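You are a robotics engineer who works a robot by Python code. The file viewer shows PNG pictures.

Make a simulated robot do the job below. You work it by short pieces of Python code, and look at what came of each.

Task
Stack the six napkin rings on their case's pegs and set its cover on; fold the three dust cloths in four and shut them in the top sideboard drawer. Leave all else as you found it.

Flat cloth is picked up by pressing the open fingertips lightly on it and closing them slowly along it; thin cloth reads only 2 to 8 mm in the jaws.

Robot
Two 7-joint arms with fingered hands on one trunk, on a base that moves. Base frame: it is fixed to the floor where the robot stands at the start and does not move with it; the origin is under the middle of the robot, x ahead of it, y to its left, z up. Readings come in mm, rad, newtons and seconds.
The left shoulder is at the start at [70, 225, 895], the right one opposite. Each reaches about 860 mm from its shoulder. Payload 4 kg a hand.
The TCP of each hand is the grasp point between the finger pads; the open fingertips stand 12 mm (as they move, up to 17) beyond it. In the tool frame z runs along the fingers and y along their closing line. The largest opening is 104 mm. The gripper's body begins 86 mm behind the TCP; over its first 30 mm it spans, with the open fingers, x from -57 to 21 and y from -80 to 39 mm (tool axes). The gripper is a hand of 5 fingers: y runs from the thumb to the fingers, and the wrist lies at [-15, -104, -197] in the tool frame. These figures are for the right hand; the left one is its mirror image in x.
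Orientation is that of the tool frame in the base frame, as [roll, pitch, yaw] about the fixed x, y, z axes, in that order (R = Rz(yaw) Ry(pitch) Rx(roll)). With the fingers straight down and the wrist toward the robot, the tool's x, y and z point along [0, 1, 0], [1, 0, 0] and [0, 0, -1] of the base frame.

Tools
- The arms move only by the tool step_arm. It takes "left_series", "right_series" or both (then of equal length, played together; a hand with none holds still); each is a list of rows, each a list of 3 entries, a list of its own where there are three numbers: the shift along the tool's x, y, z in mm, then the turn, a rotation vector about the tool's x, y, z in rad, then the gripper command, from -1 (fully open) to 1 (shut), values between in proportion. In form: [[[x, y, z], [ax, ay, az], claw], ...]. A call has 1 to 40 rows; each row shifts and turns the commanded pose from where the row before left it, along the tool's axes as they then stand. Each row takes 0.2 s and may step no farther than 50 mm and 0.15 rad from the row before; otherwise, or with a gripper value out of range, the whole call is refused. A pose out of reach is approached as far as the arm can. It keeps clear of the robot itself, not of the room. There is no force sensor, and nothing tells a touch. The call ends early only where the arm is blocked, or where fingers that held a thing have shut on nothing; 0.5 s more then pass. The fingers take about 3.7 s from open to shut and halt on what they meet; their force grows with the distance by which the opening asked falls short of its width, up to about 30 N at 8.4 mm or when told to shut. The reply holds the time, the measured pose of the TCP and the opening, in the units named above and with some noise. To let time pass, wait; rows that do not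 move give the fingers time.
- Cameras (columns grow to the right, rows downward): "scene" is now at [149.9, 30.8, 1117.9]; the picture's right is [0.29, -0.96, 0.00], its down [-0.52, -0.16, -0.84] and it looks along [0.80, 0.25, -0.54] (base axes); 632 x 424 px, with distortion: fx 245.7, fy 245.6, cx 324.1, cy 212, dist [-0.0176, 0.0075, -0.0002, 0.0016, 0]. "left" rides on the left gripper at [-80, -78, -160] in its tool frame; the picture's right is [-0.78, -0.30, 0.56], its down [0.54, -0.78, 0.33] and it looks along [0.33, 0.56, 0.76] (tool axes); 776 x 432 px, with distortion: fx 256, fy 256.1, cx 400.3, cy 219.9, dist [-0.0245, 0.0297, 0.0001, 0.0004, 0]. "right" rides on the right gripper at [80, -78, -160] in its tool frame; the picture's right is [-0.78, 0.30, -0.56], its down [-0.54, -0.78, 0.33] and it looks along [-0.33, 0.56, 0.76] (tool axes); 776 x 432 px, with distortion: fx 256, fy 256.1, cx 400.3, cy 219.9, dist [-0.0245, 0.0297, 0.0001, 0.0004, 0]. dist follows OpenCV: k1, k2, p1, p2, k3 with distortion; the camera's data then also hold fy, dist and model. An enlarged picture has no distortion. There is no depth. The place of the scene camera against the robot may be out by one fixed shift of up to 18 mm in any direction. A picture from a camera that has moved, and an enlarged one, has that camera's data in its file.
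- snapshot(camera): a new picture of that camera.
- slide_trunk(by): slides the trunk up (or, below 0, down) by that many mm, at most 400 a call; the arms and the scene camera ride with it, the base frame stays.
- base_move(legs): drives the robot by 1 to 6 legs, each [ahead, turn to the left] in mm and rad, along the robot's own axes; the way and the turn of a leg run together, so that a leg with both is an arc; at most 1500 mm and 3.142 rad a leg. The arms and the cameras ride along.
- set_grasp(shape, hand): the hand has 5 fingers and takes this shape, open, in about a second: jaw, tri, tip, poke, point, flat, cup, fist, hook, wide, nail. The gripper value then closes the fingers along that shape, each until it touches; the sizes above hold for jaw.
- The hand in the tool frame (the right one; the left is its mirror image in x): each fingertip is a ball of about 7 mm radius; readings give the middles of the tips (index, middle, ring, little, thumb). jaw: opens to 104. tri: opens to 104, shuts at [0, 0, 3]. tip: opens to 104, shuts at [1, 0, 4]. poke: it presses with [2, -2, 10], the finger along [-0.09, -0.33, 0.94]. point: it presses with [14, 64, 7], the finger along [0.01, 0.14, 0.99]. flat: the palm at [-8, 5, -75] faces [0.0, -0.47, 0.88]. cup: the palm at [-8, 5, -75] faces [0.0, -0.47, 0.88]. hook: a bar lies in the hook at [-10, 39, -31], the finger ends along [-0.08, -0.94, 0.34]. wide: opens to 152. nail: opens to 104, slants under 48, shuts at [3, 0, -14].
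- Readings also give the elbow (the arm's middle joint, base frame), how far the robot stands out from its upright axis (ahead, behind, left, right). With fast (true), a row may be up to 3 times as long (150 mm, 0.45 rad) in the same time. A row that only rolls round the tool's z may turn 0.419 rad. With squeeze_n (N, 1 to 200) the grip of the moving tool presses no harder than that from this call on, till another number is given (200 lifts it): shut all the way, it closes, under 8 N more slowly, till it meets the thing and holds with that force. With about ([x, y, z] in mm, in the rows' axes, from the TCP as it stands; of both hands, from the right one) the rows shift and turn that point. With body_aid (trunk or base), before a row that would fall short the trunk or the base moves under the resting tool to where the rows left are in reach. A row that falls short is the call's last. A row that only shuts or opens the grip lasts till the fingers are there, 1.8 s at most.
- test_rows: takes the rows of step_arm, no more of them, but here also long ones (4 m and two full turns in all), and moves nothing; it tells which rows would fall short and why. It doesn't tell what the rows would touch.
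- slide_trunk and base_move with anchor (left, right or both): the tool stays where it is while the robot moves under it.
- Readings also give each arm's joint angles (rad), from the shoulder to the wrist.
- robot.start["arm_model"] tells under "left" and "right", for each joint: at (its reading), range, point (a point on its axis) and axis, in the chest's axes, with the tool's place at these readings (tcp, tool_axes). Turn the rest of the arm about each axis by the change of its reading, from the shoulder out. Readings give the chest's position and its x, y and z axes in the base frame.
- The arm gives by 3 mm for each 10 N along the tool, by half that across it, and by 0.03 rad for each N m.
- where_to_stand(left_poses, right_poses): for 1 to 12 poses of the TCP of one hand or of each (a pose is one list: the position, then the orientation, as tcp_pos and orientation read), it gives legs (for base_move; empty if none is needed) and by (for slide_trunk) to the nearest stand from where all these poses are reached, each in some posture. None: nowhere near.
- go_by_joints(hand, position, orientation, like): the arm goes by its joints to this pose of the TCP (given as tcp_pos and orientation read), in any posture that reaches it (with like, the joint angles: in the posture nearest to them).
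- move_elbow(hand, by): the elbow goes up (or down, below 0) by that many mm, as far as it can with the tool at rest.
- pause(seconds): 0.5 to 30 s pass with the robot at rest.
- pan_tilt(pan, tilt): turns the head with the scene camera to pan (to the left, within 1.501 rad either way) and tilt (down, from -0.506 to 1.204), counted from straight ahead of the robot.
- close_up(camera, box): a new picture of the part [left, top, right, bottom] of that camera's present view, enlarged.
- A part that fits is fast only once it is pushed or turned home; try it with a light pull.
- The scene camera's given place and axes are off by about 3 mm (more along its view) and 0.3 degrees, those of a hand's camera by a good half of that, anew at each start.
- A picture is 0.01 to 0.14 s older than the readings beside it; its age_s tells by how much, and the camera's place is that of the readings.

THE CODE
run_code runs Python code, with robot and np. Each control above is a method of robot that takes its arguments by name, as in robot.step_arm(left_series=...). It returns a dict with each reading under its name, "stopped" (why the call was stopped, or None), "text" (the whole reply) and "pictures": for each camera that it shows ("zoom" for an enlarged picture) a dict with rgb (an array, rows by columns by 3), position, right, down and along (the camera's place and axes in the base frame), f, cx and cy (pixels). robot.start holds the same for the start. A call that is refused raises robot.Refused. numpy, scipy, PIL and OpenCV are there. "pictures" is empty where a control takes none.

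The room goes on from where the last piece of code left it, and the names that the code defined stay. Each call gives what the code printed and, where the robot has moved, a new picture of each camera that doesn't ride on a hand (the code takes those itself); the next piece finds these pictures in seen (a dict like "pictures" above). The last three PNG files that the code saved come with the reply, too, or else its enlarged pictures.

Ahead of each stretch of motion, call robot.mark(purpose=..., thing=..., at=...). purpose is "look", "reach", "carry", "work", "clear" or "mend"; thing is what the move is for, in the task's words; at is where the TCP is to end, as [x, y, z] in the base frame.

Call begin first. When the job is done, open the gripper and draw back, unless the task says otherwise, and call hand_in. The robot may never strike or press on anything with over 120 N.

Request:
begin()

```text
The code runs in /workdir/runs/start0.
time_s: 0.0
left_tcp_pos: [348.8, 387.6, 762.1]
left_orientation: [3.142, 0.002, 1.571]
left_width: 103.7
left_shape: jaw
left_fingertips: [[-5.3, 58.2, 2.8], [11.2, 59.1, 4.3], [28.1, 59.2, 0.4], [43.0, 56.6, -18.8], [-0.2, -59.1, 1.9]]
left_joint angles: [-0.307, 1.091, 0.894, 2.443, 1.311, -1.705, 0.471]
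left_elbow: [40.0, 525.0, 760.0]
right_tcp_pos: [523.0, -14.7, 820.2]
right_orientation: [-3.142, 0.0, 1.573]
right_width: 103.7
right_shape: jaw
right_fingertips: [[6.2, 57.7, 2.9], [-11.6, 58.9, 4.1], [-27.6, 58.7, 0.5], [-43.2, 57.0, -18.4], [-1.1, -60.1, 2.6]]
right_joint angles: [1.742, 0.386, -1.381, 1.85, -1.993, 1.686, -1.747]
right_elbow: [378.0, -331.0, 952.0]
trunk travel left (down, up): [-390.0, 550.0]
robot x, y, heading: [-2.5, -0.7, 0.001]
stands out: [600.0, 270.0, 600.0, 390.0]
chest position: [0.1, 0.1, 895.3]
chest axes: [[1.0, 0.0, -0.0001], [0.0, 1.0, -0.0002], [0.0001, 0.0002, 1.0]]
head pan, tilt: [0.298, 0.571]
at 0 s; pictures: scene
```

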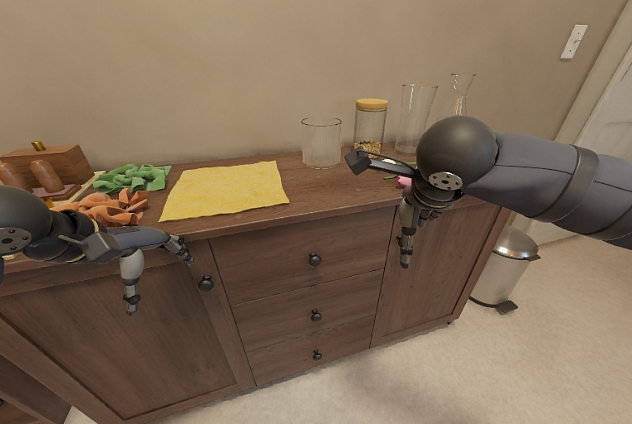

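```python
import json
print({k:(v if k not in('pictures','arm_model') else '...') for k,v in robot.start.items()})
print(robot.start['arm_model'])
p=robot.start['pictures']['scene']
print({k:v for k,v in p.items() if k!='rgb'})
from PIL import Image
def save(p,name):
    Image.fromarray(p['rgb']).save(name)
r=robot.close_up(camera='scene',box=[0,110,210,270]); save(r['pictures']['zoom'],'a.png'); print({k:v for k,v in r['pictures']['zoom'].items() if k!='rgb'})
r=robot.snapshot(camera='left'); save(r['pictures']['left'],'b.png')
r=robot.snapshot(camera='right'); save(r['pictures']['right'],'c.png')
```

```text
{'stopped': None, 'text': 'time_s: 0.0\nleft_tcp_pos: [348.8, 387.6, 762.1]\nleft_orientation: [3.142, 0.002, 1.571]\nleft_width: 103.7\nleft_shape: jaw\nleft_fingertips: [[-5.3, 58.2, 2.8], [11.2, 59.1, 4.3], [28.1, 59.2, 0.4], [43.0, 56.6, -18.8], [-0.2, -59.1, 1.9]]\nleft_joint angles: [-0.307, 1.091, 0.894, 2.443, 1.311, -1.705, 0.471]\nleft_elbow: [40.0, 525.0, 760.0]\nright_tcp_pos: [523.0, -14.7, 820.2]\nright_orientation: [-3.142, 0.0, 1.573]\nright_width: 103.7\nright_shape: jaw\nright_fingertips: [[6.2, 57.7, 2.9], [-11.6, 58.9, 4.1], [-27.6, 58.7, 0.5], [-43.2, 57.0, -18.4], [-1.1, -60.1, 2.6]]\nright_joint angles: [1.742, 0.386, -1.381, 1.85, -1.993, 1.686, -1.747]\nright_elbow: [378.0, -331.0, 952.0]\ntrunk travel left (down, up): [-390.0, 550.0]\nrobot x, y, heading: [-2.5, -0.7, 0.001]\nstands out: [600.0, 270.0, 600.0, 390.0]\nchest position: [0.1, 0.1, 895.3]\nchest axes: [[1.0, 0.0, -0.0001], [0.0, 1.0, -0.0002], [0.0001, 0.0002, 1.0]]\nhead pan, tilt: [0.298, 0.571]', 'time_s': 0.0, 'left_tcp_pos': [348.8, 387.6, 762.1], 'left_orientation': [3.142, 0.002, 1.571], 'left_width': 103.7, 'left_shape': 'jaw', 'left_fingertips': [[-5.3, 58.2, 2.8], [11.2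, 59.1, 4.3], [28.1, 59.2, 0.4], [43.0, 56.6, -18.8], [-0.2, -59.1, 1.9]], 'left_joint angles': [-0.307, 1.091, 0.894, 2.443, 1.311, -1.705, 0.471], 'left_elbow': [40.0, 525.0, 760.0], 'right_tcp_pos': [523.0, -14.7, 820.2], 'right_orientation': [-3.142, 0.0, 1.573], 'right_width': 103.7, 'right_shape': 'jaw', 'right_fingertips': [[6.2, 57.7, 2.9], [-11.6, 58.9, 4.1], [-27.6, 58.7, 0.5], [-43.2, 57.0, -18.4], [-1.1, -60.1, 2.6]], 'right_joint angles': [1.742, 0.386, -1.381, 1.85, -1.993, 1.686, -1.747], 'right_elbow': [378.0, -331.0, 952.0], 'trunk travel left (down, up)': [-390.0, 550.0], 'robot x, y, heading': [-2.5, -0.7, 0.001], 'stands out': [600.0, 270.0, 600.0, 390.0], 'chest position': [0.1, 0.1, 895.3], 'chest axes': [[1.0, 0.0, -0.0001], [0.0, 1.0, -0.0002], [0.0001, 0.0002, 1.0]], 'head pan, tilt': [0.298, 0.571], 'pictures': '...', 'arm_model': '...'}
{'left': {'at': [-0.30648, 1.09135, 0.89431, 2.44416, 1.31109, -1.70554, 0.47089], 'range': [[-1.15192, 2.96706], [-0.40143, 2.56563], [-2.56563, 2.56563], [0.03491, 2.51327], [-2.86234, 2.86234], [-2.00713, 2.00713], [-3.00197, 3.00197]], 'point': [[69.9, 154.9, 0.1], [69.9, 224.9, 0.1], [56.1, 312.7, -43.4], [40.1, 524.9, -135.6], [112.5, 497.2, -70.6], [244.1, 402.5, 64.2], [277.2, 402.5, 20.3]], 'axis': [[0.0, -1.0, -0.0002], [0.9534, 0.0, -0.3016], [0.1391, -0.8873, 0.4397], [0.576, -0.2886, -0.7648], [-0.6239, 0.4492, -0.6395], [-0.3624, -0.8913, -0.2724], [-0.6022, 0.0009, 0.7984]], 'slides': [False, False, False, False, False, False, False], 'tcp': [348.6, 387.3, -132.9], 'tool_axes': [[0.0003, 1.0, -0.0009], [1.0, -0.0003, 0.0005], [0.0005, -0.0009, -1.0]]}, 'right': {'at': [1.74131, 0.38589, -1.37986, 1.84953, -1.99352, 1.68599, -1.74725], 'range': [[-1.15192, 2.96706], [-0.40143, 2.56563], [-2.56563,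 2.56563], [0.03491, 2.51327], [-2.86234, 2.86234], [-2.00713, 2.00713], [-3.00197, 3.00197]], 'point': [[69.9, -155.1, 0.1], [69.9, -225.1, 0.0], [160.3, -262.4, 15.6], [377.8, -331.2, 56.9], [403.9, -236.4, 80.9], [418.3, -30.2, 122.4], [451.4, -30.1, 78.5]], 'axis': [[0.0, -1.0, -0.0002], [0.1698, 0.0002, -0.9855], [0.913, -0.3765, 0.1572], [-0.2371, -0.176, 0.9554], [0.0681, 0.978, 0.197], [-0.7865, 0.1741, -0.5925], [0.6019, 0.0014, -0.7985]], 'slides': [False, False, False, False, False, False, False], 'tcp': [522.7, -15.0, -74.8], 'tool_axes': [[-0.002, 1.0, 0.0003], [1.0, 0.002, 0.0001], [0.0001, 0.0003, -1.0]]}}
{'position': array([ 149.9,   30.8, 1117.9]), 'right': array([ 2.936e-01, -9.559e-01,  1.000e-04]), 'down': array([-0.5168, -0.1588, -0.8412]), 'along': array([ 0.8042,  0.2469, -0.5406]), 'f': 245.7, 'cx': 324.1, 'cy': 212.0, 'fy': 245.6, 'dist': array([-0.0176,  0.0075, -0.0002,  0.0016,  0.    ]), 'model': 'radial', 'age_s': 0.019}
{'position': array([ 149.9,   30.8, 1117.9]), 'right': array([ 2.936e-01, -9.559e-01,  1.000e-04]), 'down': array([-0.5168, -0.1588, -0.8412]), 'along': array([ 0.8042,  0.2469, -0.5406]), 'f': 638.7, 'cx': 856.0, 'cy': 268.4, 'age_s': 0.019}
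at 0 s; pictures: a.png, b.png, c.png
```

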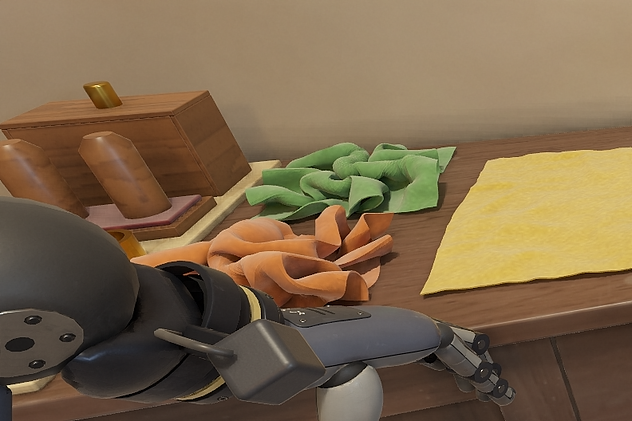

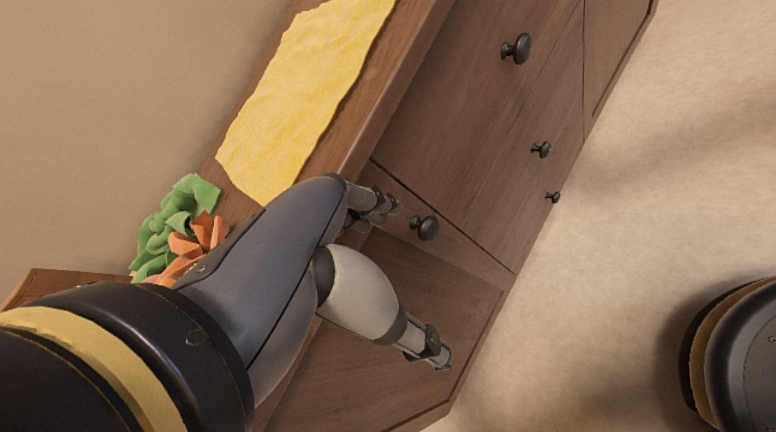

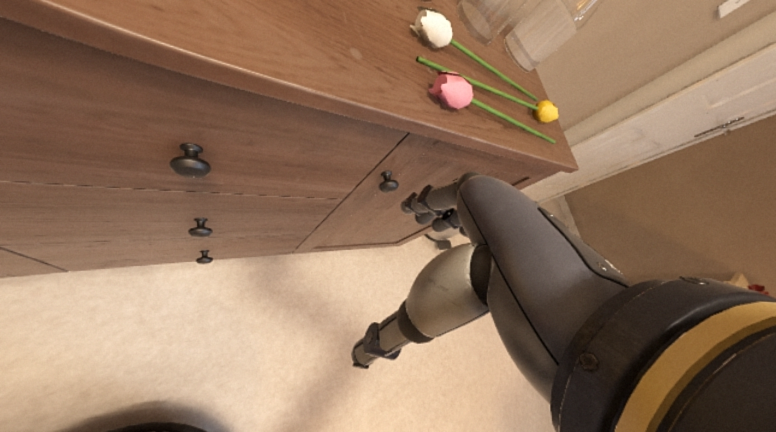

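```python
import cv2
from scipy.spatial.transform import Rotation as Rot
np.set_printoptions(precision=3,suppress=True,linewidth=160)
def KD(p):
    K=np.array([[p['f'],0,p['cx']],[0,p.get('fy',p['f']),p['cy']],[0,0,1.]])
    D=np.array(p['dist'],float) if 'dist' in p and p['dist'] is not None else np.zeros(5)
    return K,D
def RC(p): return np.stack([p['right'],p['down'],p['along']],1).astype(float)
def ray(p,u,v):
    K,D=KD(p)
    x=cv2.undistortPointsIter(np.array([[[u,v]]],float),K,D,None,None,(3,50,1e-9))[0,0]
    d=RC(p)@np.array([x[0],x[1],1.]); return np.array(p['position'],float),d/np.linalg.norm(d)
def onz(p,u,v,z):
    o,d=ray(p,u,v); return o+d*(z-o[2])/d[2]
def onplane(p,u,v,pt,n):
    o,d=ray(p,u,v); n=np.array(n,float); return o+d*((np.array(pt)-o)@n)/(d@n)
def proj(p,X):
    X=np.atleast_2d(np.array(X,float)); K,D=KD(p)
    Xc=(X-np.array(p['position']))@RC(p)
    uv,_=cv2.projectPoints(Xc,np.zeros(3),np.zeros(3),K,D); return uv[:,0,:]
def tri(*obs):
    A=np.zeros((3,3));b=np.zeros(3);rs=[]
    for p,u,v in obs:
        o,d=ray(p,u,v);M=np.eye(3)-np.outer(d,d);A+=M;b+=M@o;rs.append((o,M))
    X=np.linalg.solve(A,b); return X,[round(float(np.linalg.norm(M@(X-o))),1) for o,M in rs]
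S0=robot.start['pictures']['scene']
L0=robot.snapshot(camera='left')['pictures']['left']; R0=robot.snapshot(camera='right')['pictures']['right']
print('top knob',tri((S0,315,260),(L0,524,48),(R0,190,167)))
print('mid knob',tri((S0,316,316),(L0,545,149),(R0,201,230)))
print('low knob',tri((S0,317,356),(L0,556,197),(R0,205,260)))
print('left door knob',tri((S0,206,284),(L0,429,228)))
print('yellow corner',tri((S0,191,169),(L0,216,157)), tri((S0,159,221),(L0,264,205)))
robot.mark(purpose='look',thing='napkin rings and case',at=[348.8,387.6,762.1])
r=robot.pan_tilt(pan=0.95,tilt=0.55)
print(r['text'])
```

```text
top knob (array([572.732, 181.895, 672.145]), [11.6, 8.5, 4.9])
mid knob (array([573.917, 183.15 , 441.88 ]), [9.3, 7.8, 5.6])
low knob (array([571.28 , 182.312, 213.5  ]), [8.8, 6.4, 7.5])
left door knob (array([410.575, 378.625, 701.251]), [7.1, 7.1])
yellow corner (array([794.424, 726.822, 772.116]), [2.8, 2.8]) (array([447.441, 478.95 , 822.858]), [5.9, 5.9])
time_s: 1.4
left_tcp_pos: [348.8, 387.6, 762.1]
left_orientation: [3.142, 0.002, 1.571]
left_width: 103.7
left_shape: jaw
left_fingertips: [[-5.3, 58.2, 2.8], [11.2, 59.1, 4.3], [28.1, 59.2, 0.4], [43.0, 56.6, -18.8], [-0.2, -59.1, 1.9]]
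left_joint angles: [-0.307, 1.091, 0.894, 2.443, 1.311, -1.705, 0.471]
left_elbow: [40.0, 525.0, 760.0]
right_tcp_pos: [522.9, -14.7, 820.2]
right_orientation: [-3.142, 0.0, 1.573]
right_width: 103.7
right_shape: jaw
right_fingertips: [[6.2, 57.7, 2.9], [-11.6, 58.9, 4.1], [-27.6, 58.7, 0.5], [-43.2, 57.0, -18.4], [-1.1, -60.1, 2.6]]
right_joint angles: [1.742, 0.386, -1.381, 1.85, -1.993, 1.686, -1.747]
right_elbow: [378.0, -331.0, 952.0]
trunk travel left (down, up): [-390.0, 550.0]
robot x, y, heading: [-2.5, -0.7, 0.001]
stands out: [600.0, 270.0, 600.0, 390.0]
chest position: [0.1, 0.1, 895.3]
chest axes: [[1.0, 0.0, -0.0001], [0.0, 1.0, -0.0002], [0.0001, 0.0002, 1.0]]
head pan, tilt: [0.949, 0.55]
at 1 s; pictures: scene
```

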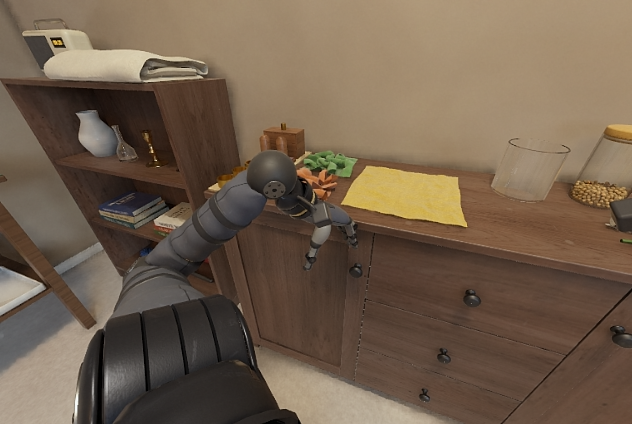

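```python
S1=seen['scene']
print({k:v for k,v in S1.items() if k!='rgb'})
def cu(cam,box,name=None):
    z=robot.close_up(camera=cam,box=[int(b) for b in box])['pictures']['zoom']
    if name: save(z,name)
    return z
Z1=cu('scene',[200,110,380,230],'a.png')
Z2=cu('scene',[330,140,510,260],'b.png')
def big(p,name,s=2,box=None):
    im=Image.fromarray(p['rgb'])
    if box: im=im.crop(box)
    im.resize((int(im.width*s),int(im.height*s)),Image.BICUBIC).save(name)
big(L0,'c.png',2)
```

```text
{'position': array([ 111.4,   85.6, 1120.1]), 'right': array([ 0.813, -0.583,  0.   ]), 'down': array([-0.305, -0.425, -0.853]), 'along': array([ 0.497,  0.693, -0.523]), 'f': 245.7, 'cx': 324.1, 'cy': 212.0, 'fy': 245.6, 'dist': array([-0.018,  0.007, -0.   ,  0.002,  0.   ]), 'model': 'radial', 'age_s': 0.014}
at 1 s; pictures: a.png, b.png, c.png
```

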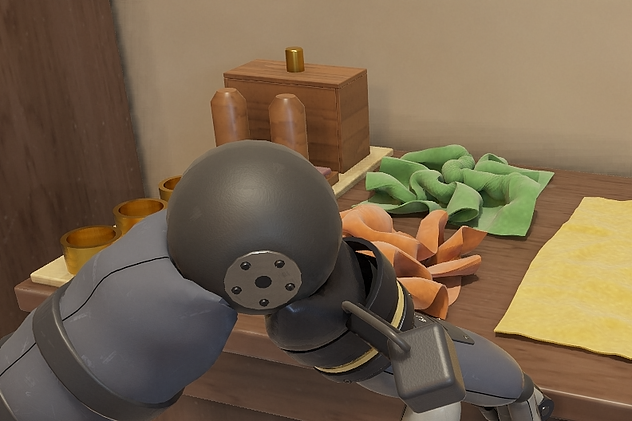

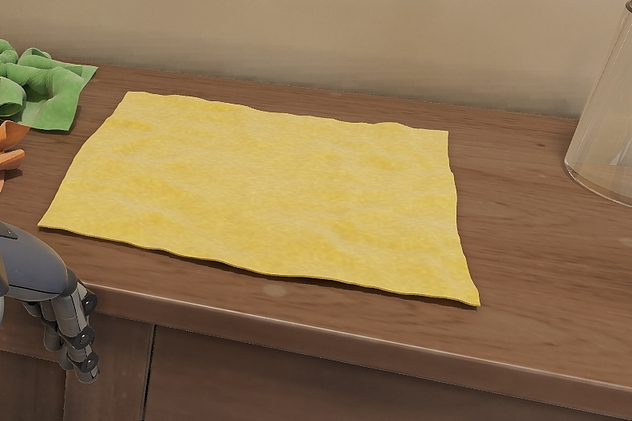

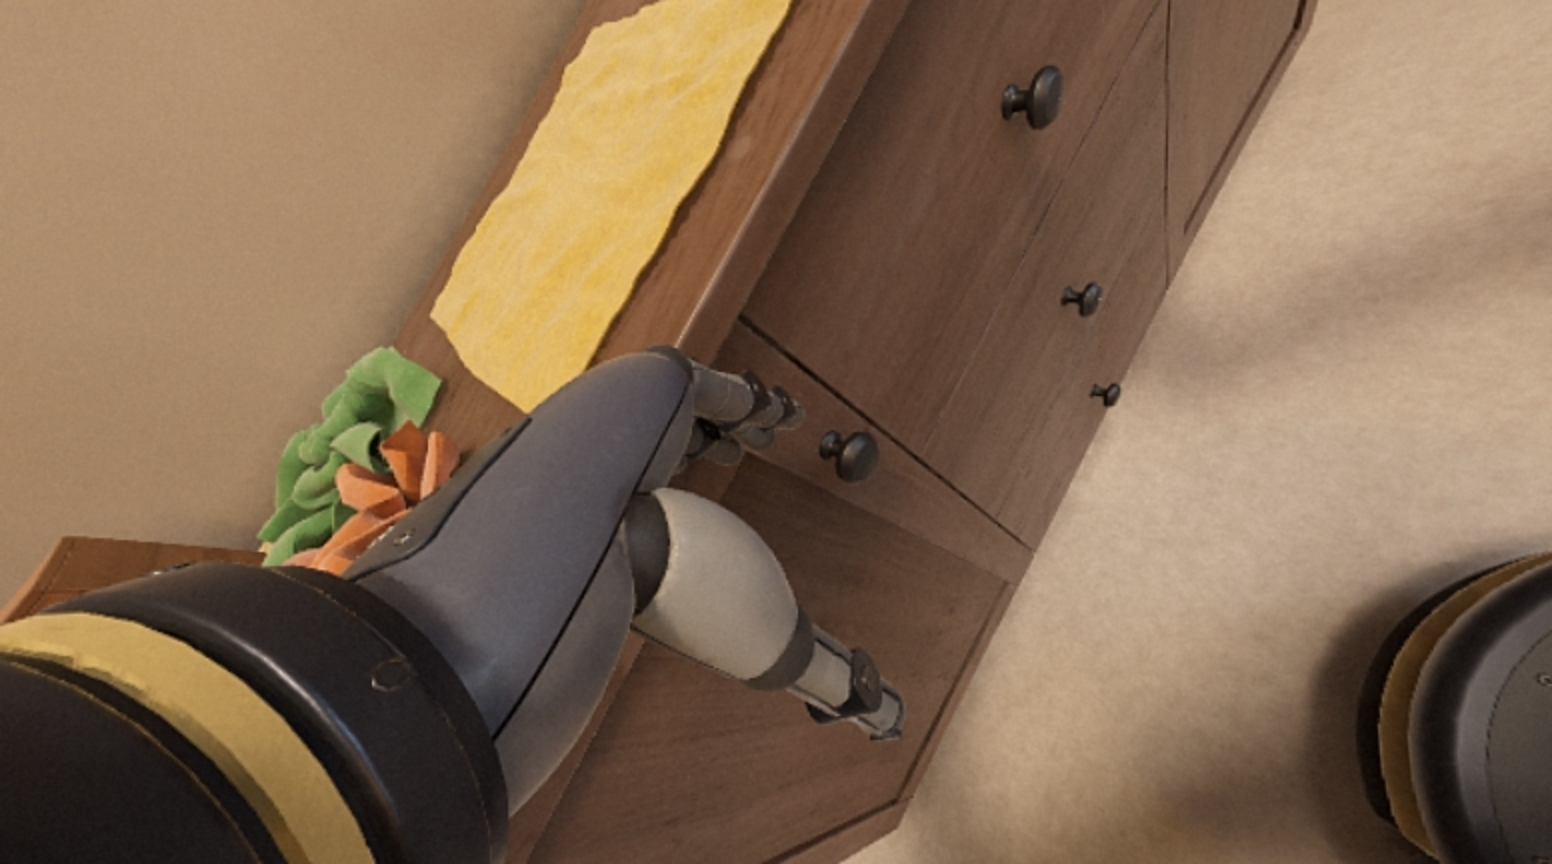

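```python
print('top knob',tri((L0,523,48),(R0,190,167)))
print('mid knob',tri((L0,545,149.5),(R0,201,230)))
print('low knob',tri((L0,556,197),(R0,205,260)))
for X in [tri((L0,523,48),(R0,190,167))[0],tri((L0,545,149.5),(R0,201,230))[0],tri((L0,556,197),(R0,205,260))[0]]:
    print(proj(S0,X),proj(S1,X))
print('drawer TL corner', tri((L0,369.5,158),(Z2,155,326)))
print('yellow back-left',tri((L0,215,158),(Z2,128,92)), tri((L0,215,158),(S0,183,171)))
print('green corner',tri((L0,221,190),(Z2,69,131)), tri((L0,195,174),(Z2,97,67)))
zl=cu('left',[250,0,450,112],'a.png')
zr=cu('right',[100,100,460,300],'b.png')
big(S1,'c.png',2)
```

```text
top knob (array([574.541, 180.076, 661.416]), [0.9, 0.9])
mid knob (array([577.946, 180.446, 421.862]), [2.0, 2.0])
low knob (array([576.42 , 178.851, 184.825]), [0.1, 0.1])
[[317.028 267.269]] [[471.004 307.725]]
[[318.542 322.016]] [[443.65  363.976]]
[[319.719 361.402]] [[424.911 403.227]]
drawer TL corner (array([459.463, 381.051, 783.352]), [8.5, 8.5])
yellow back-left (array([748.171, 696.168, 785.681]), [4.8, 4.8]) (array([715.02 , 671.331, 799.466]), [8.8, 8.8])
green corner (array([640.5  , 667.008, 779.222]), [4.0, 4.0]) (array([784.028, 786.093, 782.152]), [2.7, 2.7])
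at 1 s; pictures: a.png, b.png, c.png
```

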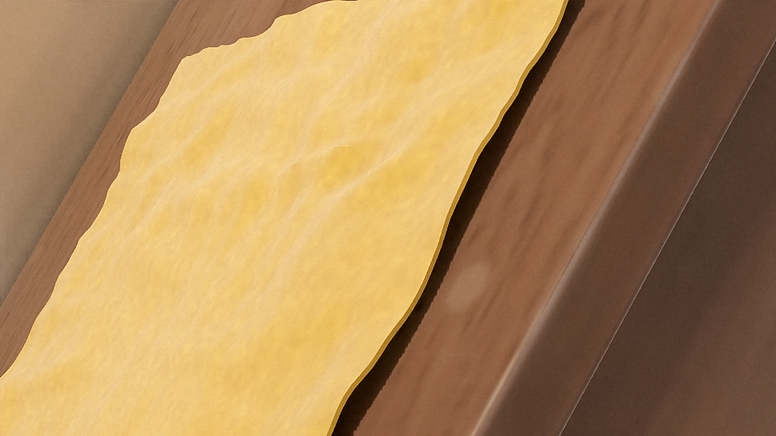

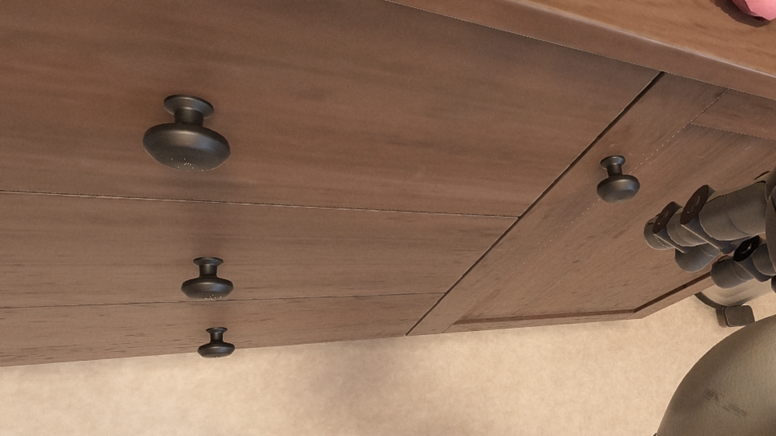

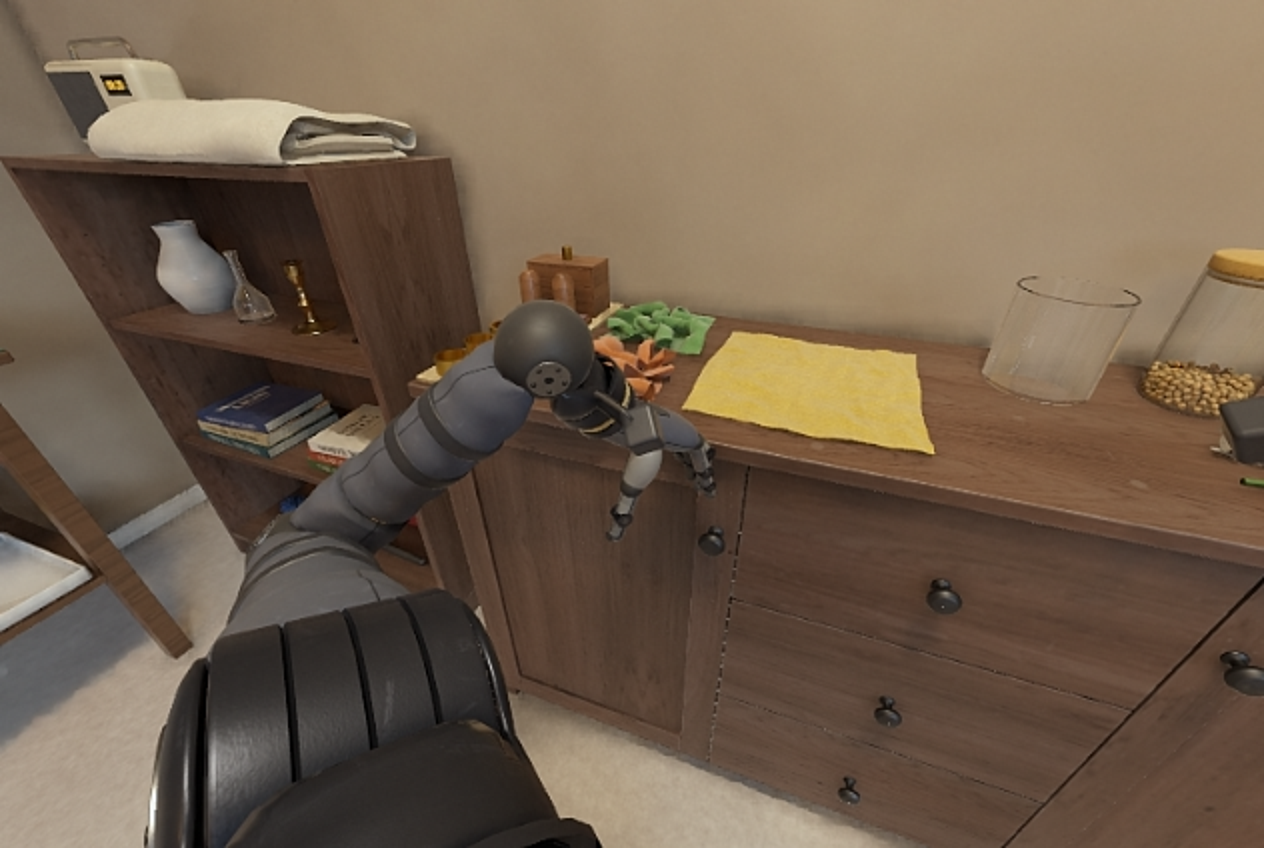

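```python
print('spot',tri((zl,466,287),(Z2,276,289)))
Z3=cu('scene',[330,220,632,424],'a.png')
zl2=cu('left',[340,20,640,260],'b.png')
Z4=cu('scene',[280,190,400,290],'c.png')
```

```text
spot (array([527.863, 341.866, 805.363]), [9.3, 9.3])
at 1 s; pictures: a.png, b.png, c.png
```

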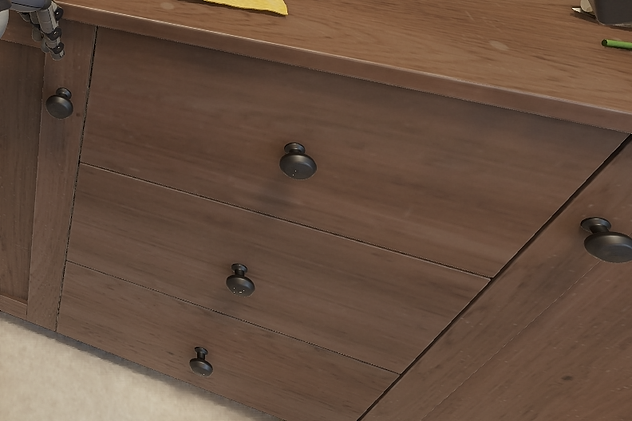

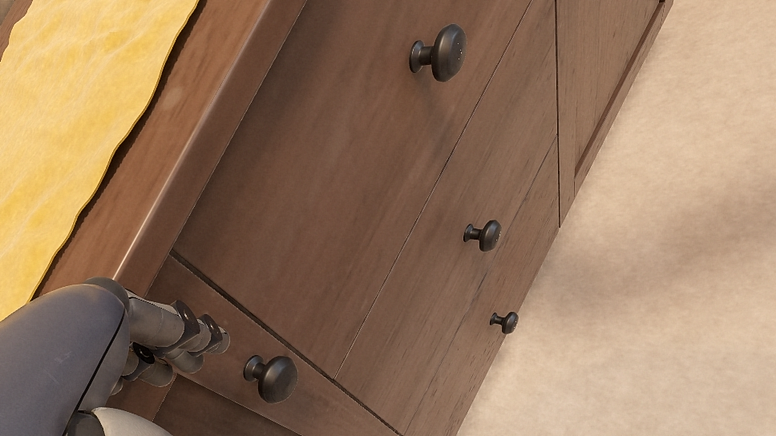

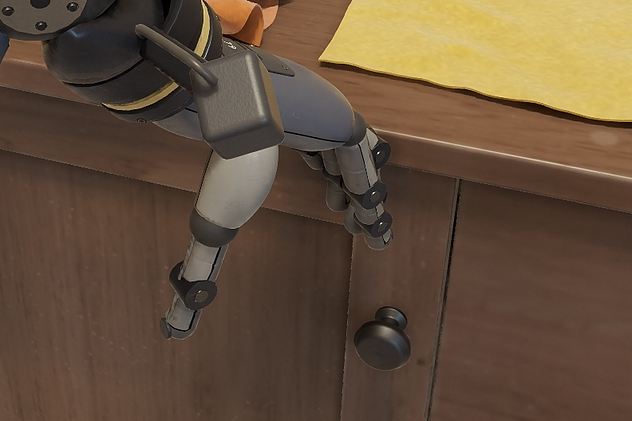

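```python
from scipy.optimize import least_squares
pts={
'k1':[(Z3,298,166),(zl2,449,53),(zr,186.5,146.5),(S0,315,260)],
'k2':[(Z3,240.5,285),(zl2,490,235.5),(zr,207,288),(S0,316,316)],
'k3':[(Z3,201.5,367),(zl2,510,322.5),(zr,216,350),(S0,317,356)],
'kl':[(Z3,59.5,106),(zl2,278,379),(Z4,382,345),(S0,206,284)],
'kr':[(Z3,611,247),(zr,618,187)],
'd1BL':[(Z3,78.5,162),(zl2,335,380)],
'd1BR':[(Z3,493,278),(zr,520,217)],
'd2BR':[(Z3,401,374),(zr,446,293),(zl2,557,136)],
'd2BL':[(Z3,66,260),(zl2,403,435)],
'spot':[(zl,466,287),(Z2,276,289),(Z4,603,137)],
'spot2':[(Z3,498,46),(R0,355,54)],
'ybl':[(L0,215,158),(Z2,128,92)],
'ybr':[(zl,183,57),(Z2,448,131)],
'g1':[(L0,221,190),(Z2,69,131)],'g2':[(L0,195,174),(Z2,97,67)],
}
scn=[id(x) for x in (S0,S1,Z1,Z2,Z3,Z4)]
def corr(p,s,w=(0,0,0)):
    q=dict(p); q['position']=np.array(p['position'])+s
    Rm=RC(p)@Rot.from_rotvec(w).as_matrix(); q['right'],q['down'],q['along']=Rm.T; return q
def toolR(o): return Rot.from_euler('xyz',o).as_matrix()
names=list(pts)
def res(x):
    s=x[:3];w=x[3:6]/1000;out=[]
    for i,n in enumerate(names):
        X=x[6+3*i:9+3*i]
        for p,u,v in pts[n]:
            q=corr(p,s,w) if id(p) in scn else p
            out+=list((proj(q,X)[0]-[u,v])/q['f']*500)
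    out+=list(w/0.005)
    return np.array(out)
x0=np.concatenate([np.zeros(6)]+[tri(*pts[n])[0] for n in names])
so=least_squares(res,x0,loss='soft_l1'); print(so.x[:6],np.abs(so.fun).max(),np.sqrt((so.fun**2).mean()))
P={n:so.x[6+3*i:9+3*i] for i,n in enumerate(names)}
for n in P: print(n,P[n])
s=so.x[:3];w=so.x[3:6]/1000
T=np.array([348.8,387.6,762.1]);Rm=toolR([3.142,0.002,1.571])
for f in [[-5.3,58.2,2.8],[-0.2,-59.1,1.9]]: print(proj(corr(Z4,s,w),T+Rm@f),proj(Z4,T+Rm@f))
```

```text
[ -8.785  -3.358 -17.894   0.441   4.887  -4.68 ] 2.6219467012512045 0.6611845270944698
k1 [575.163 180.063 659.425]
k2 [575.344 179.782 423.216]
k3 [574.747 179.039 187.74 ]
kl [425.336 391.441 660.844]
kr [733.23  -35.851 649.385]
d1BL [461.249 379.83  545.299]
d1BR [727.993   4.625 540.122]
d2BR [730.486   3.495 294.042]
d2BL [464.216 380.756 307.004]
spot [518.388 337.405 800.564]
spot2 [726.093 108.213 800.177]
ybl [677.842 634.493 804.113]
ybr [840.509 404.555 803.636]
g1 [563.045 587.911 808.337]
g2 [702.132 706.609 803.902]
[[382.475 231.849]] [[377.677 267.087]]
[[188.042 316.943]] [[183.448 356.577]]
at 1 s; pictures: none, as the robot has not moved
```

```python
known=[(Z4,378,238,T+Rm@[-5.3,58.2,2.8]),(Z4,180,323,T+Rm@[-0.2,-59.1,1.9])]
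def res2(x):
    out=list(res(x))
    for p,u,v,X in known:
        q=corr(p,x[:3],x[3:6]/1000); out+=list((proj(q,X)[0]-[u,v])/q['f']*300)
    return np.array(out)
so=least_squares(res2,so.x,loss='soft_l1'); print(so.x[:6],np.abs(so.fun).max(),np.sqrt((so.fun**2).mean()))
P={n:so.x[6+3*i:9+3*i] for i,n in enumerate(names)}
SS=so.x[:3].copy();SW=so.x[3:6]/1000
d=(P['d1BL']+P['d2BL']-P['d1BR']-P['d2BR'])[:2]; d/=np.linalg.norm(d)
TH=np.arctan2(-d[0],d[1]); print('heading',TH)
O=(P['d1BL']+P['d2BL']+P['d1BR']+P['d2BR'])/4; O[2]=0
RB=Rot.from_euler('z',TH).as_matrix()
def toS(X): return (np.array(X,float)-O)@RB
def toB(X): return np.array(X,float)@RB.T+O
for n in P: print(n,toS(P[n]))
C=lambda p:corr(p,SS,SW)
print('robot',toS([-2.5,-.7,0]),'L',toS([348.8,387.6,762]),'R',toS([523,-15,820]))
for n,(p,u,v,z) in dict(yFL=(Z2,38,226,803),yFR=(Z2,480,305,803),yBL=(Z2,128,92,803),yBR=(Z2,448,131,803),back1=(Z2,130,68,800),back2=(Z2,570,119,800),front1=(Z2,150,297,800),front2=(Z2,600,400,800),
   leftcorner=(Z1,15,288,800),trayFL=(Z1,31,276,806),trayBR=(Z1,393,149,806),ring1=(Z1,89,237,836),ring2=(Z1,139,207,836),glass=(S1,518,192,800),jar=(S1,598,198,800),orange=(Z1,420,270,810),green=(Z1,470,190,810),coverFR=(Z1,340,172,806),coverBR=(Z1,370,152,806)).items():
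    print(n,toS(onz(C(p),u,v,z)))
print('shelf floor', toS(onz(C(S1),222,296,0)),toS(onz(C(S1),258,348,0)), toS(onz(C(S1),90,328,0)))
for u,v in [(156,84),(225,79),(0,79)]:
    print([toS(onplane(C(S1),u,v,toB([0,vv,0]),RB[:,1])) for vv in (750,800,850)])
```

```text
[ -7.919  -2.769 -17.387  -0.515   5.     -4.151] 2.629732933862367 0.7333426538377297
heading 0.6164605171455501
k1 [-23.574   2.067 659.534]
k2 [-23.834   1.757 423.483]
k3 [-24.754   1.487 187.911]
kl [-24.332 261.047 661.879]
kr [ -20.154 -264.739  650.324]
d1BL [ -1.576 230.941 546.043]
d1BR [  -0.852 -229.046  540.873]
d2BR [   0.852 -231.826  294.036]
d2BL [  1.576 229.931 307.512]
spot [ 21.296 163.074 800.414]
spot2 [  58.003 -143.902  800.051]
ybl [323.848 313.492 803.835]
ybr [322.871  31.63  803.536]
g1 [204.003 342.08  807.79 ]
g2 [384.259 358.232 803.886]
robot [-599.644  188.554    0.   ] L [-88.512 302.275 762.   ] R [-179.14  -126.932  820.   ]
yFL [ 45.073 324.98  803.   ]
yFR [ 41.664  43.799 803.   ]
yBL [325.239 313.266 803.   ]
yBR [327.072  31.288 803.   ]
back1 [402.422 325.231 800.   ]
back2 [403.099 -79.459 800.   ]
front1 [-12.493 236.341 800.   ]
front2 [-29.442  -5.226 800.   ]
leftcorner [ -8.774 694.882 800.   ]
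trayFL [  2.972 688.097 806.   ]
trayBR [391.99  537.769 806.   ]
ring1 [ 25.62  644.219 836.   ]
ring2 [ 90.893 645.445 836.   ]
glass [ 280.373 -116.44   800.   ]
jar [ 311.038 -307.199  800.   ]
orange [107.227 403.352 810.   ]
green [289.348 418.067 810.   ]
coverFR [303.943 561.429 806.   ]
coverBR [373.797 557.475 806.   ]
shelf floor [ 210.736 1015.415    0.   ] [ 24.961 672.546   0.   ] [-162.346 1495.403    0.   ]
[array([  -7.227,  750.   , 1060.062]), array([  34.035,  800.   , 1056.216]), array([  75.297,  850.   , 1052.371])]
[array([ 229.985,  750.   , 1058.006]), array([ 292.635,  800.   , 1053.975]), array([ 355.284,  850.   , 1049.945])]
[array([-245.747,  750.   , 1080.108]), array([-225.99,  800.  , 1078.07]), array([-206.233,  850.   , 1076.032])]
at 1 s; pictures: none, as the robot has not moved
```

```python
# front edge: intersect planes from scene and left camera
def plane_of(p,a,b):
    o,d1=ray(p,*a);_,d2=ray(p,*b);n=np.cross(d1,d2);return o,n/np.linalg.norm(n)
o,n=plane_of(C(Z4),(390,133),(630,177))
for uv in [(268,2),(116,276)]: print('top edge',toS(onplane(zl2,*uv,o,n)))
o,n=plane_of(C(Z4),(400,167),(630,212))
for uv in [(305,3),(150,290)]: print('low edge',toS(onplane(zl2,*uv,o,n)))
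for uv in [(390,133),(630,177),(5,60)]: print(toS(onz(C(Z4),*uv,799)))
AM=robot.start['arm_model']
def fk_chest(hand,q):
    m=AM[hand]; Rr=np.eye(3); t=np.zeros(3); P_=[];A_=[]
    for i in range(7):
        p=np.array(m['point'][i]);a=np.array(m['axis'][i]);a=a/np.linalg.norm(a)
        P_.append(Rr@p+t);A_.append(Rr@a)
        Ri=Rot.from_rotvec(a*(q[i]-m['at'][i])).as_matrix()
        t=Rr@(p-Ri@p)+t; Rr=Rr@Ri
    return Rr@np.array(m['tcp'])+t, Rr@np.array(m['tool_axes']).T, np.array(P_), np.array(A_)
for h in ('left','right'):
    t,Rr,P_,A_=fk_chest(h,AM[h]['at']); print(t,np.linalg.norm(P_[3]-P_[1]),np.linalg.norm(P_[5]-P_[3]),Rr.T@(P_[5]-t),Rr.T@A_[6])
    t,Rr,P_,A_=fk_chest(h,np.zeros(7)); print(t,Rr,P_,A_)
cu('left',[320,150,440,260],'a.png');
```

```text
top edge [ 3119.967 -2807.209 -1270.224]
top edge [-43.076 264.066 820.981]
low edge [-24.776 102.574 789.271]
low edge [ -7.376 256.369 776.607]
[-10.176 270.486 799.   ]
[ -9.086 149.141 799.   ]
[ -9.722 502.007 799.   ]
[ 348.6  387.3 -132.9] 330.6093313867592 310.67314013284124 [  14.991 -104.406 -197.166] [ 0.    -0.602 -0.799]
[  34.707  210.094 -860.243] [[ 0.     0.799 -0.602]
 [ 1.     0.     0.   ]
 [ 0.    -0.602 -0.799]] [[  69.9    154.9      0.1  ]
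 [  69.904  224.9      0.101]
 [  69.877  224.911  -98.852]
 [  89.908  224.905 -329.902]
 [  69.998  224.94  -429.087]
 [  69.977  225.024 -639.937]
 [  69.95   225.081 -694.917]] [[ 0. -1. -0.]
 [ 1. -0.  0.]
 [-0. -0.  1.]
 [ 0. -1. -0.]
 [-0. -0.  1.]
 [ 0. -1. -0.]
 [-0. -0.  1.]]
[522.7 -15.  -74.8] 330.60131578685525 310.69518824725947 [ -14.932 -104.411 -197.215] [-0.     0.602  0.799]
[  34.588 -210.121 -860.282] [[ 0.     0.799 -0.602]
 [ 1.     0.     0.   ]
 [ 0.    -0.602 -0.799]] [[  69.9   -155.1      0.1  ]
 [  69.815 -225.1      0.101]
 [  69.857 -225.106  -98.929]
 [  89.84  -225.081 -329.896]
 [  69.867 -225.128 -429.12 ]
 [  69.923 -225.083 -639.947]
 [  69.901 -225.07  -694.927]] [[ 0. -1. -0.]
 [-1.  0. -0.]
 [ 0.  0. -1.]
 [ 0. -1. -0.]
 [ 0.  0. -1.]
 [ 0. -1. -0.]
 [ 0.  0. -1.]]
at 1 s; pictures: a.png
```

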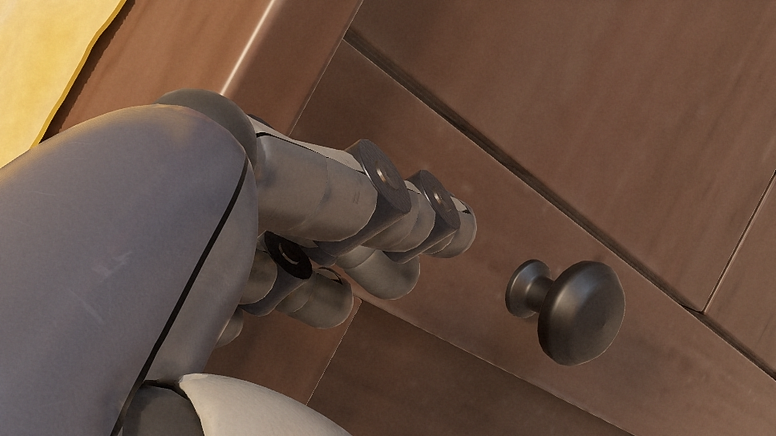

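```python
from scipy.interpolate import CubicSpline, PchipInterpolator
from scipy.spatial.transform import Slerp
ST=dict(robot.start); GR={'left':-1.0,'right':-1.0}
def upd(r):
    global ST
    ST={**ST,**{k:v for k,v in r.items() if k not in('pictures',)}}
    return r
def pose(h):  # in sideboard frame
    return toS(ST[h+'_tcp_pos']), RB.T@toolR(ST[h+'_orientation'])
def g_of(w): return float(np.clip(1-2*w/104.,-1,1))
RD=np.array([[0,1,0],[1,0,0],[0,0,-1.]]).T
def Rz(a): return Rot.from_euler('z',a).as_matrix()
def Ry(a): return Rot.from_euler('y',a).as_matrix()
def Rx(a): return Rot.from_euler('x',a).as_matrix()
def down(yaw=0,pitch=0,roll=0):  # pitch>0: fingers lean forward (away from the wrist); roll>0: fingers lean to the left
    return Rz(yaw)@Rx(roll)@Ry(-pitch)@RD
def ang(A,B): return np.linalg.norm(Rot.from_matrix(A.T@B).as_rotvec())
def dense(p0,R0,wps,blend=40):
    Ps=[np.array(p0,float)]+[np.array(w[0],float) for w in wps]; Rs=[R0]
    for w in wps: Rs.append(Rs[-1] if len(w)<2 or w[1] is None else w[1])
    L=[max(np.linalg.norm(Ps[i+1]-Ps[i]),ang(Rs[i],Rs[i+1])*330,1e-3) for i in range(len(wps))]
    s=np.concatenate([[0],np.cumsum(L)]); sl=Slerp(s,Rot.from_matrix(Rs)); Ps=np.array(Ps)
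    def f(t):
        t=float(np.clip(t,0,s[-1])); lin=lambda t:np.array([np.interp(t,s,Ps[:,k]) for k in range(3)])
        for i in range(1,len(s)-1):
            b=min(blend,L[i-1]/2,L[i]/2)
            if abs(t-s[i])<b:
                a=(t-s[i]+b)/(2*b); return (1-a)**2*lin(s[i]-b)+2*a*(1-a)*Ps[i]+a*a*lin(s[i]+b), sl(t).as_matrix()
        return lin(t),sl(t).as_matrix()
    return f,s[-1]
def prof(n):
    if n<=2: return np.arange(1,n+1)/n
    k=np.arange(n)+0.5; v=np.minimum(1,np.minimum(k,n-k)/2.0+0.1); return np.cumsum(v)/v.sum()
def nrows(L,step):
    n=1
    while np.max(np.diff(np.concatenate([[0],prof(n)])))*L>step: n+=1
    return n
def to_rows(p0,R0,poses,grips):
    rows=[];p,R=p0,R0
    for (q,Q),g in zip(poses,grips):
        rows.append([[float(x) for x in R.T@(q-p)],[float(x) for x in Rot.from_matrix(R.T@Q).as_rotvec()],float(g)]);p,R=q,Q
    return rows
def brief(r=None):
    for h in('left','right'):
        p,R=pose(h); print(h,p.round(1),'z',R[:,2].round(3),'y',R[:,1].round(3),'w',ST[h+'_width'],'q',ST[h+'_joint angles'],'elb',toS(ST[h+'_elbow']).round())
    x,y,a=ST['robot x, y, heading']; print('t',ST['time_s'],'base',toS([x,y,0])[:2].round(1),round(a-TH,3),'chest z',ST['chest position'][2],'stopped',ST['stopped'])
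    if r is not None:
        ex=[l for l in r['text'].split('\n') if not any(l.startswith(k) for k in('time_s','left_','right_','trunk travel','robot x','stands','chest','head pan'))]
        if ex: print(ex)
def plan(left=None,right=None,gl=None,gr=None,step=40,blend=40,n=None):
    F={}
    for h,w in(('left',left),('right',right)):
        if w is not None: F[h]=dense(*pose(h),w,blend)
    n=max([n or 1]+[nrows(F[h][1],step) for h in F]); out={}
    for h,g in(('left',gl),('right',gr)):
        if h in F:
            f,L=F[h]; g=GR[h] if g is None else g
            gs=[g]*n if np.isscalar(g) else ([g((i+1)/n) for i in range(n)])
            out[h+'_series']=to_rows(*pose(h),[f(a*L) for a in prof(n)],gs)
    return out
def run(out,quiet=False,**kw):
    n=len(next(iter(out.values())))
    for i in range(0,n,40):
        r=upd(robot.step_arm(**{k:v[i:i+40] for k,v in out.items()},**kw))
        for k,v in out.items(): GR[k[:-7]]=v[i:i+40][-1][2]
        if r['stopped']: break
    if not quiet or r['stopped']: brief(r)
    return r
def move(left=None,right=None,gl=None,gr=None,step=40,blend=40,n=None,quiet=False,**kw):
    return run(plan(left,right,gl,gr,step,blend,n),quiet,**kw)
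def test(left=None,right=None,**kw):
    o=plan(left,right,**kw); r=robot.test_rows(**{k:v[:40] for k,v in o.items()}); print(len(next(iter(o.values()))),r['text'])
def mark(purpose,thing,at): robot.mark(purpose=purpose,thing=thing,at=[float(round(x,1)) for x in toB(at)])
pl,Rl=pose('left');pr,Rr=pose('right')
tl=toS([315,365,775]); tr=toS([330,-330,790])
test(left=[(tl,Rl)],right=[(tr,Rr)])
mark('clear','sideboard',tl)
r=move(left=[(tl,Rl)],right=[(tr,Rr)])
mark('reach','napkin rings',[-65,595,1105])
r=upd(robot.slide_trunk(by=330)); brief(r)
```

```text
11 left hand would fall short: row 8, 10 (row 8: joint 4 at its end (1 is at the shoulder); short by 6.0 mm and 0.0 rad; the last pose is in reach with the trunk moved by -50.0 mm; with body_aid the robot looks for a place from which the rows are in reach)
right hand would fall short: row 8, 9, 10, 11 (row 8: joint 4 at its end (1 is at the shoulder); short by 20.0 mm and 0.0 rad; the last pose is in reach with the trunk moved by -50.0 mm; with body_aid the robot looks for a place from which the rows are in reach)
left fingertips at the last pose, as now bent (base frame): [[373.0, 359.0, 772.0], [374.0, 376.0, 771.0], [375.0, 393.0, 775.0], [372.0, 408.0, 794.0], [256.0, 365.0, 773.0]]
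right fingertips at the last pose, as now bent (base frame): [[388.0, -324.0, 787.0], [389.0, -341.0, 786.0], [389.0, -358.0, 790.0], [387.0, -373.0, 809.0], [271.0, -330.0, 788.0]]
left [-113.2  303.4  771.2] z [-0.001 -0.001 -1.   ] y [ 0.816 -0.578 -0.   ] w 103.7 q [-0.29, 1.079, 0.956, 2.515, 1.372, -1.777, 0.522] elb [-262.  592.  756.]
right [-420.2 -231.7  799.1] z [ 0.001 -0.001 -1.   ] y [ 0.818 -0.576  0.002] w 103.7 q [1.669, 1.288, -1.196, 2.513, -1.784, 1.597, -1.95] elb [-762. -354.  913.]
t 3.5 base [-599.6  188.6] -0.615 chest z 895.3 stopped None
['left hand out of reach, approached as far as the arm can: row 8 (row 8: joint 4 at its end (1 is at the shoulder); short by 6.0 mm and 0.0 rad)', 'right hand out of reach, approached as far as the arm can: row 8 (row 8: joint 4 at its end (1 is at the shoulder); short by 20.0 mm and 0.0 rad)', "left joints allow a turn about the tool's z of: [3.84, 0.0]", "right joints allow a turn about the tool's z of: [0.0, -0.698]"]
left [-113.2  303.4 1100.6] z [-0.001 -0.001 -1.   ] y [ 0.816 -0.578 -0.   ] w 103.7 q [-0.298, 1.075, 0.956, 2.515, 1.367, -1.772, 0.518] elb [-263.  592. 1087.]
right [-420.6 -231.8 1128.5] z [ 0. -0. -1.] y [ 0.817 -0.576  0.   ] w 103.7 q [1.681, 1.29, -1.216, 2.515, -1.785, 1.59, -1.946] elb [-762. -353. 1245.]
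t 8.0 base [-599.6  188.6] -0.615 chest z 1226.2 stopped None
at 8 s; pictures: scene
```

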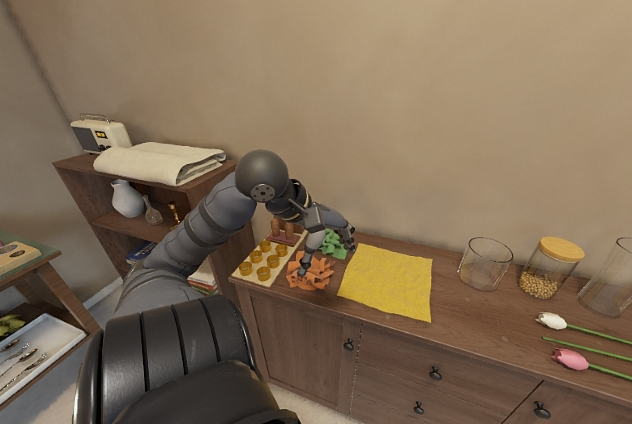

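```python
def move(left=None,right=None,gl=None,gr=None,step=40,blend=40,n=None,quiet=False,force=False,**kw):
    o=plan(left,right,gl,gr,step,blend,n)
    t=robot.test_rows(**{k:v[:40] for k,v in o.items()})['text']
    if 'fall short' in t and not force: raise RuntimeError(t)
    return run(o,quiet,**kw)
S2=C(seen['scene'])
mark('reach','napkin rings',[-56,602,1100])
r=upd(robot.base_move(legs=[[0,0.615+0.3],[224,-0.3]])); brief(r)
mark('look','napkin rings',pose('left')[0])
r=upd(robot.pan_tilt(pan=0.5,tilt=0.95))
```

```text
left [ -56.4  605.3 1101.5] z [-0.002 -0.002 -1.   ] y [ 1.     0.021 -0.002] w 103.7 q [-0.295, 1.077, 0.958, 2.515, 1.37, -1.775, 0.52] elb [-349.  749. 1087.]
right [  14.5   -7.3 1128.5] z [-0.006  0.003 -1.   ] y [ 1.     0.023 -0.006] w 103.7 q [1.681, 1.288, -1.213, 2.512, -1.78, 1.592, -1.946] elb [-188. -308. 1245.]
t 12.5 base [-377.3  225.4] 0.017 chest z 1226.2 stopped None
at 14 s; pictures: scene
```

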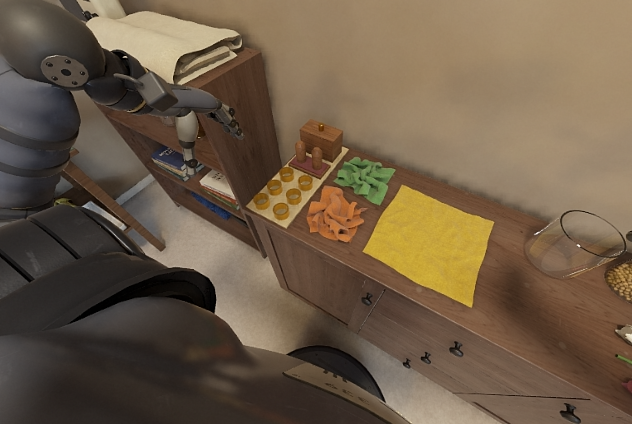

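```python
S3raw=seen['scene']
Z5raw=cu('scene',[240,140,375,230],'a.png')
Z6raw=cu('scene',[270,112,375,182],'b.png')
L1=robot.snapshot(camera='left')['pictures']['left']; save(L1,'c.png')
R1=robot.snapshot(camera='right')['pictures']['right']
```

```text
at 14 s; pictures: a.png, b.png, c.png
```

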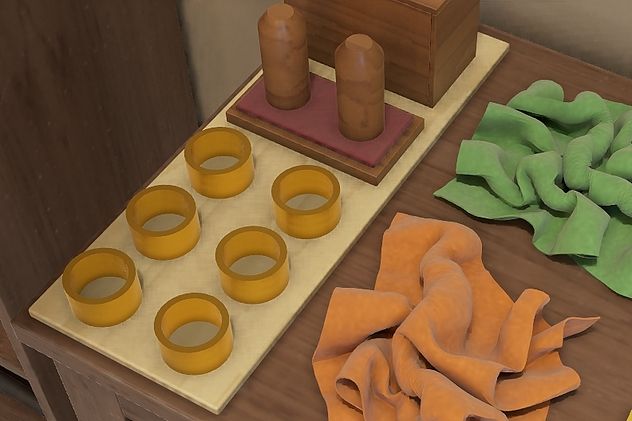

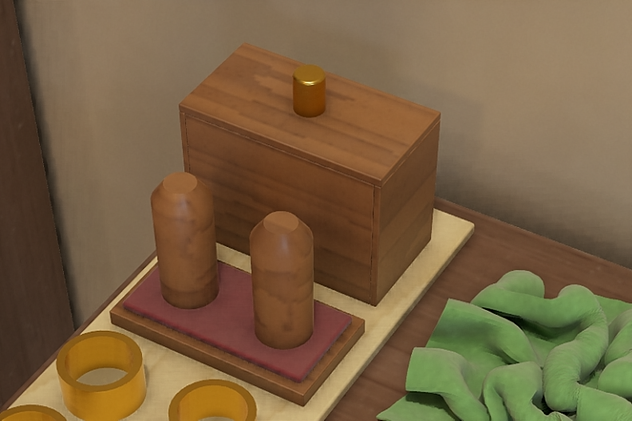

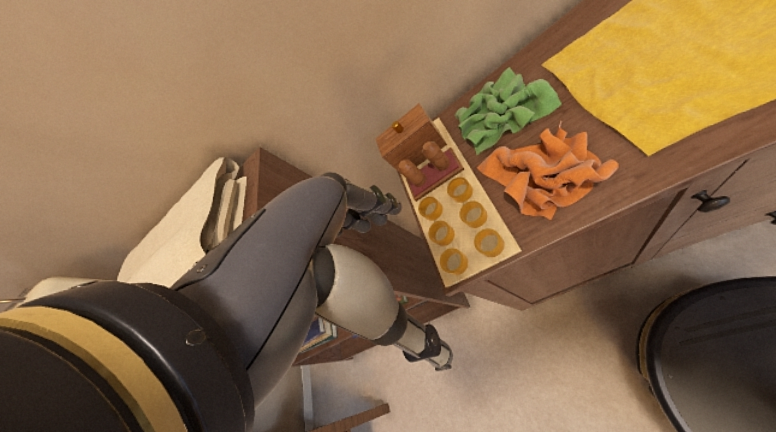

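```python
ZL1=cu('left',[350,95,520,205],'a.png')
ZL2=cu('left',[375,170,575,295],'b.png')
save(R1,'c.png')
```

```text
at 14 s; pictures: a.png, b.png, c.png
```

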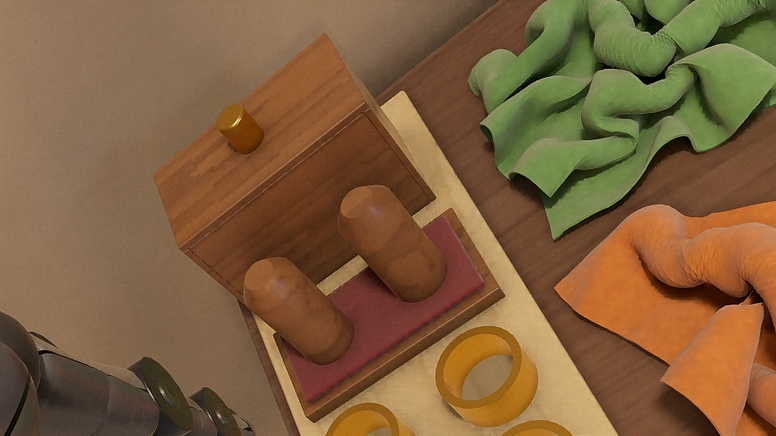

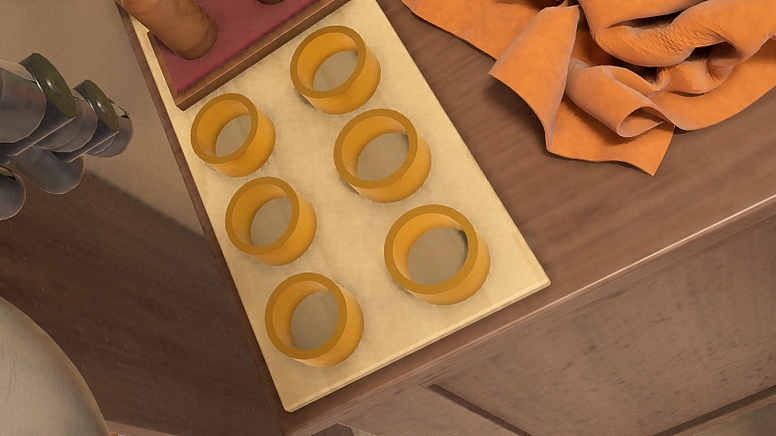

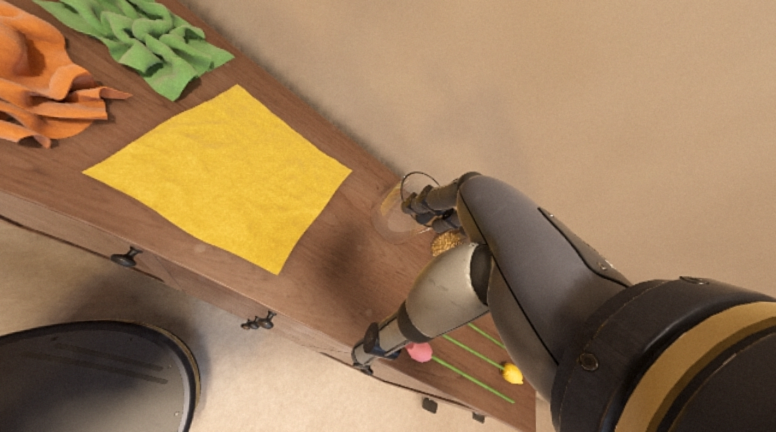

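```python
ZR1=cu('right',[0,0,380,280]); 
Z7raw=cu('scene',[350,170,510,320]); 
ZL3=cu('left',[440,0,700,230])
def tag(p,cam,hd): p['cam']=cam;p['hd']=hd;return p
hd=ST['robot x, y, heading'][2]
for p in (S0,S1,Z1,Z2,Z3,Z4): tag(p,'scene',0.001)
for p in (S3raw,Z5raw,Z6raw,Z7raw): tag(p,'scene',hd)
for p in (L0,zl,zl2,L1,ZL1,ZL2,ZL3): tag(p,'left',0)
for p in (R0,zr,R1,ZR1): tag(p,'right',0)
save(ZR1,'a.png');save(Z7raw,'b.png');save(ZL3,'c.png')
```

```text
at 14 s; pictures: a.png, b.png, c.png
```

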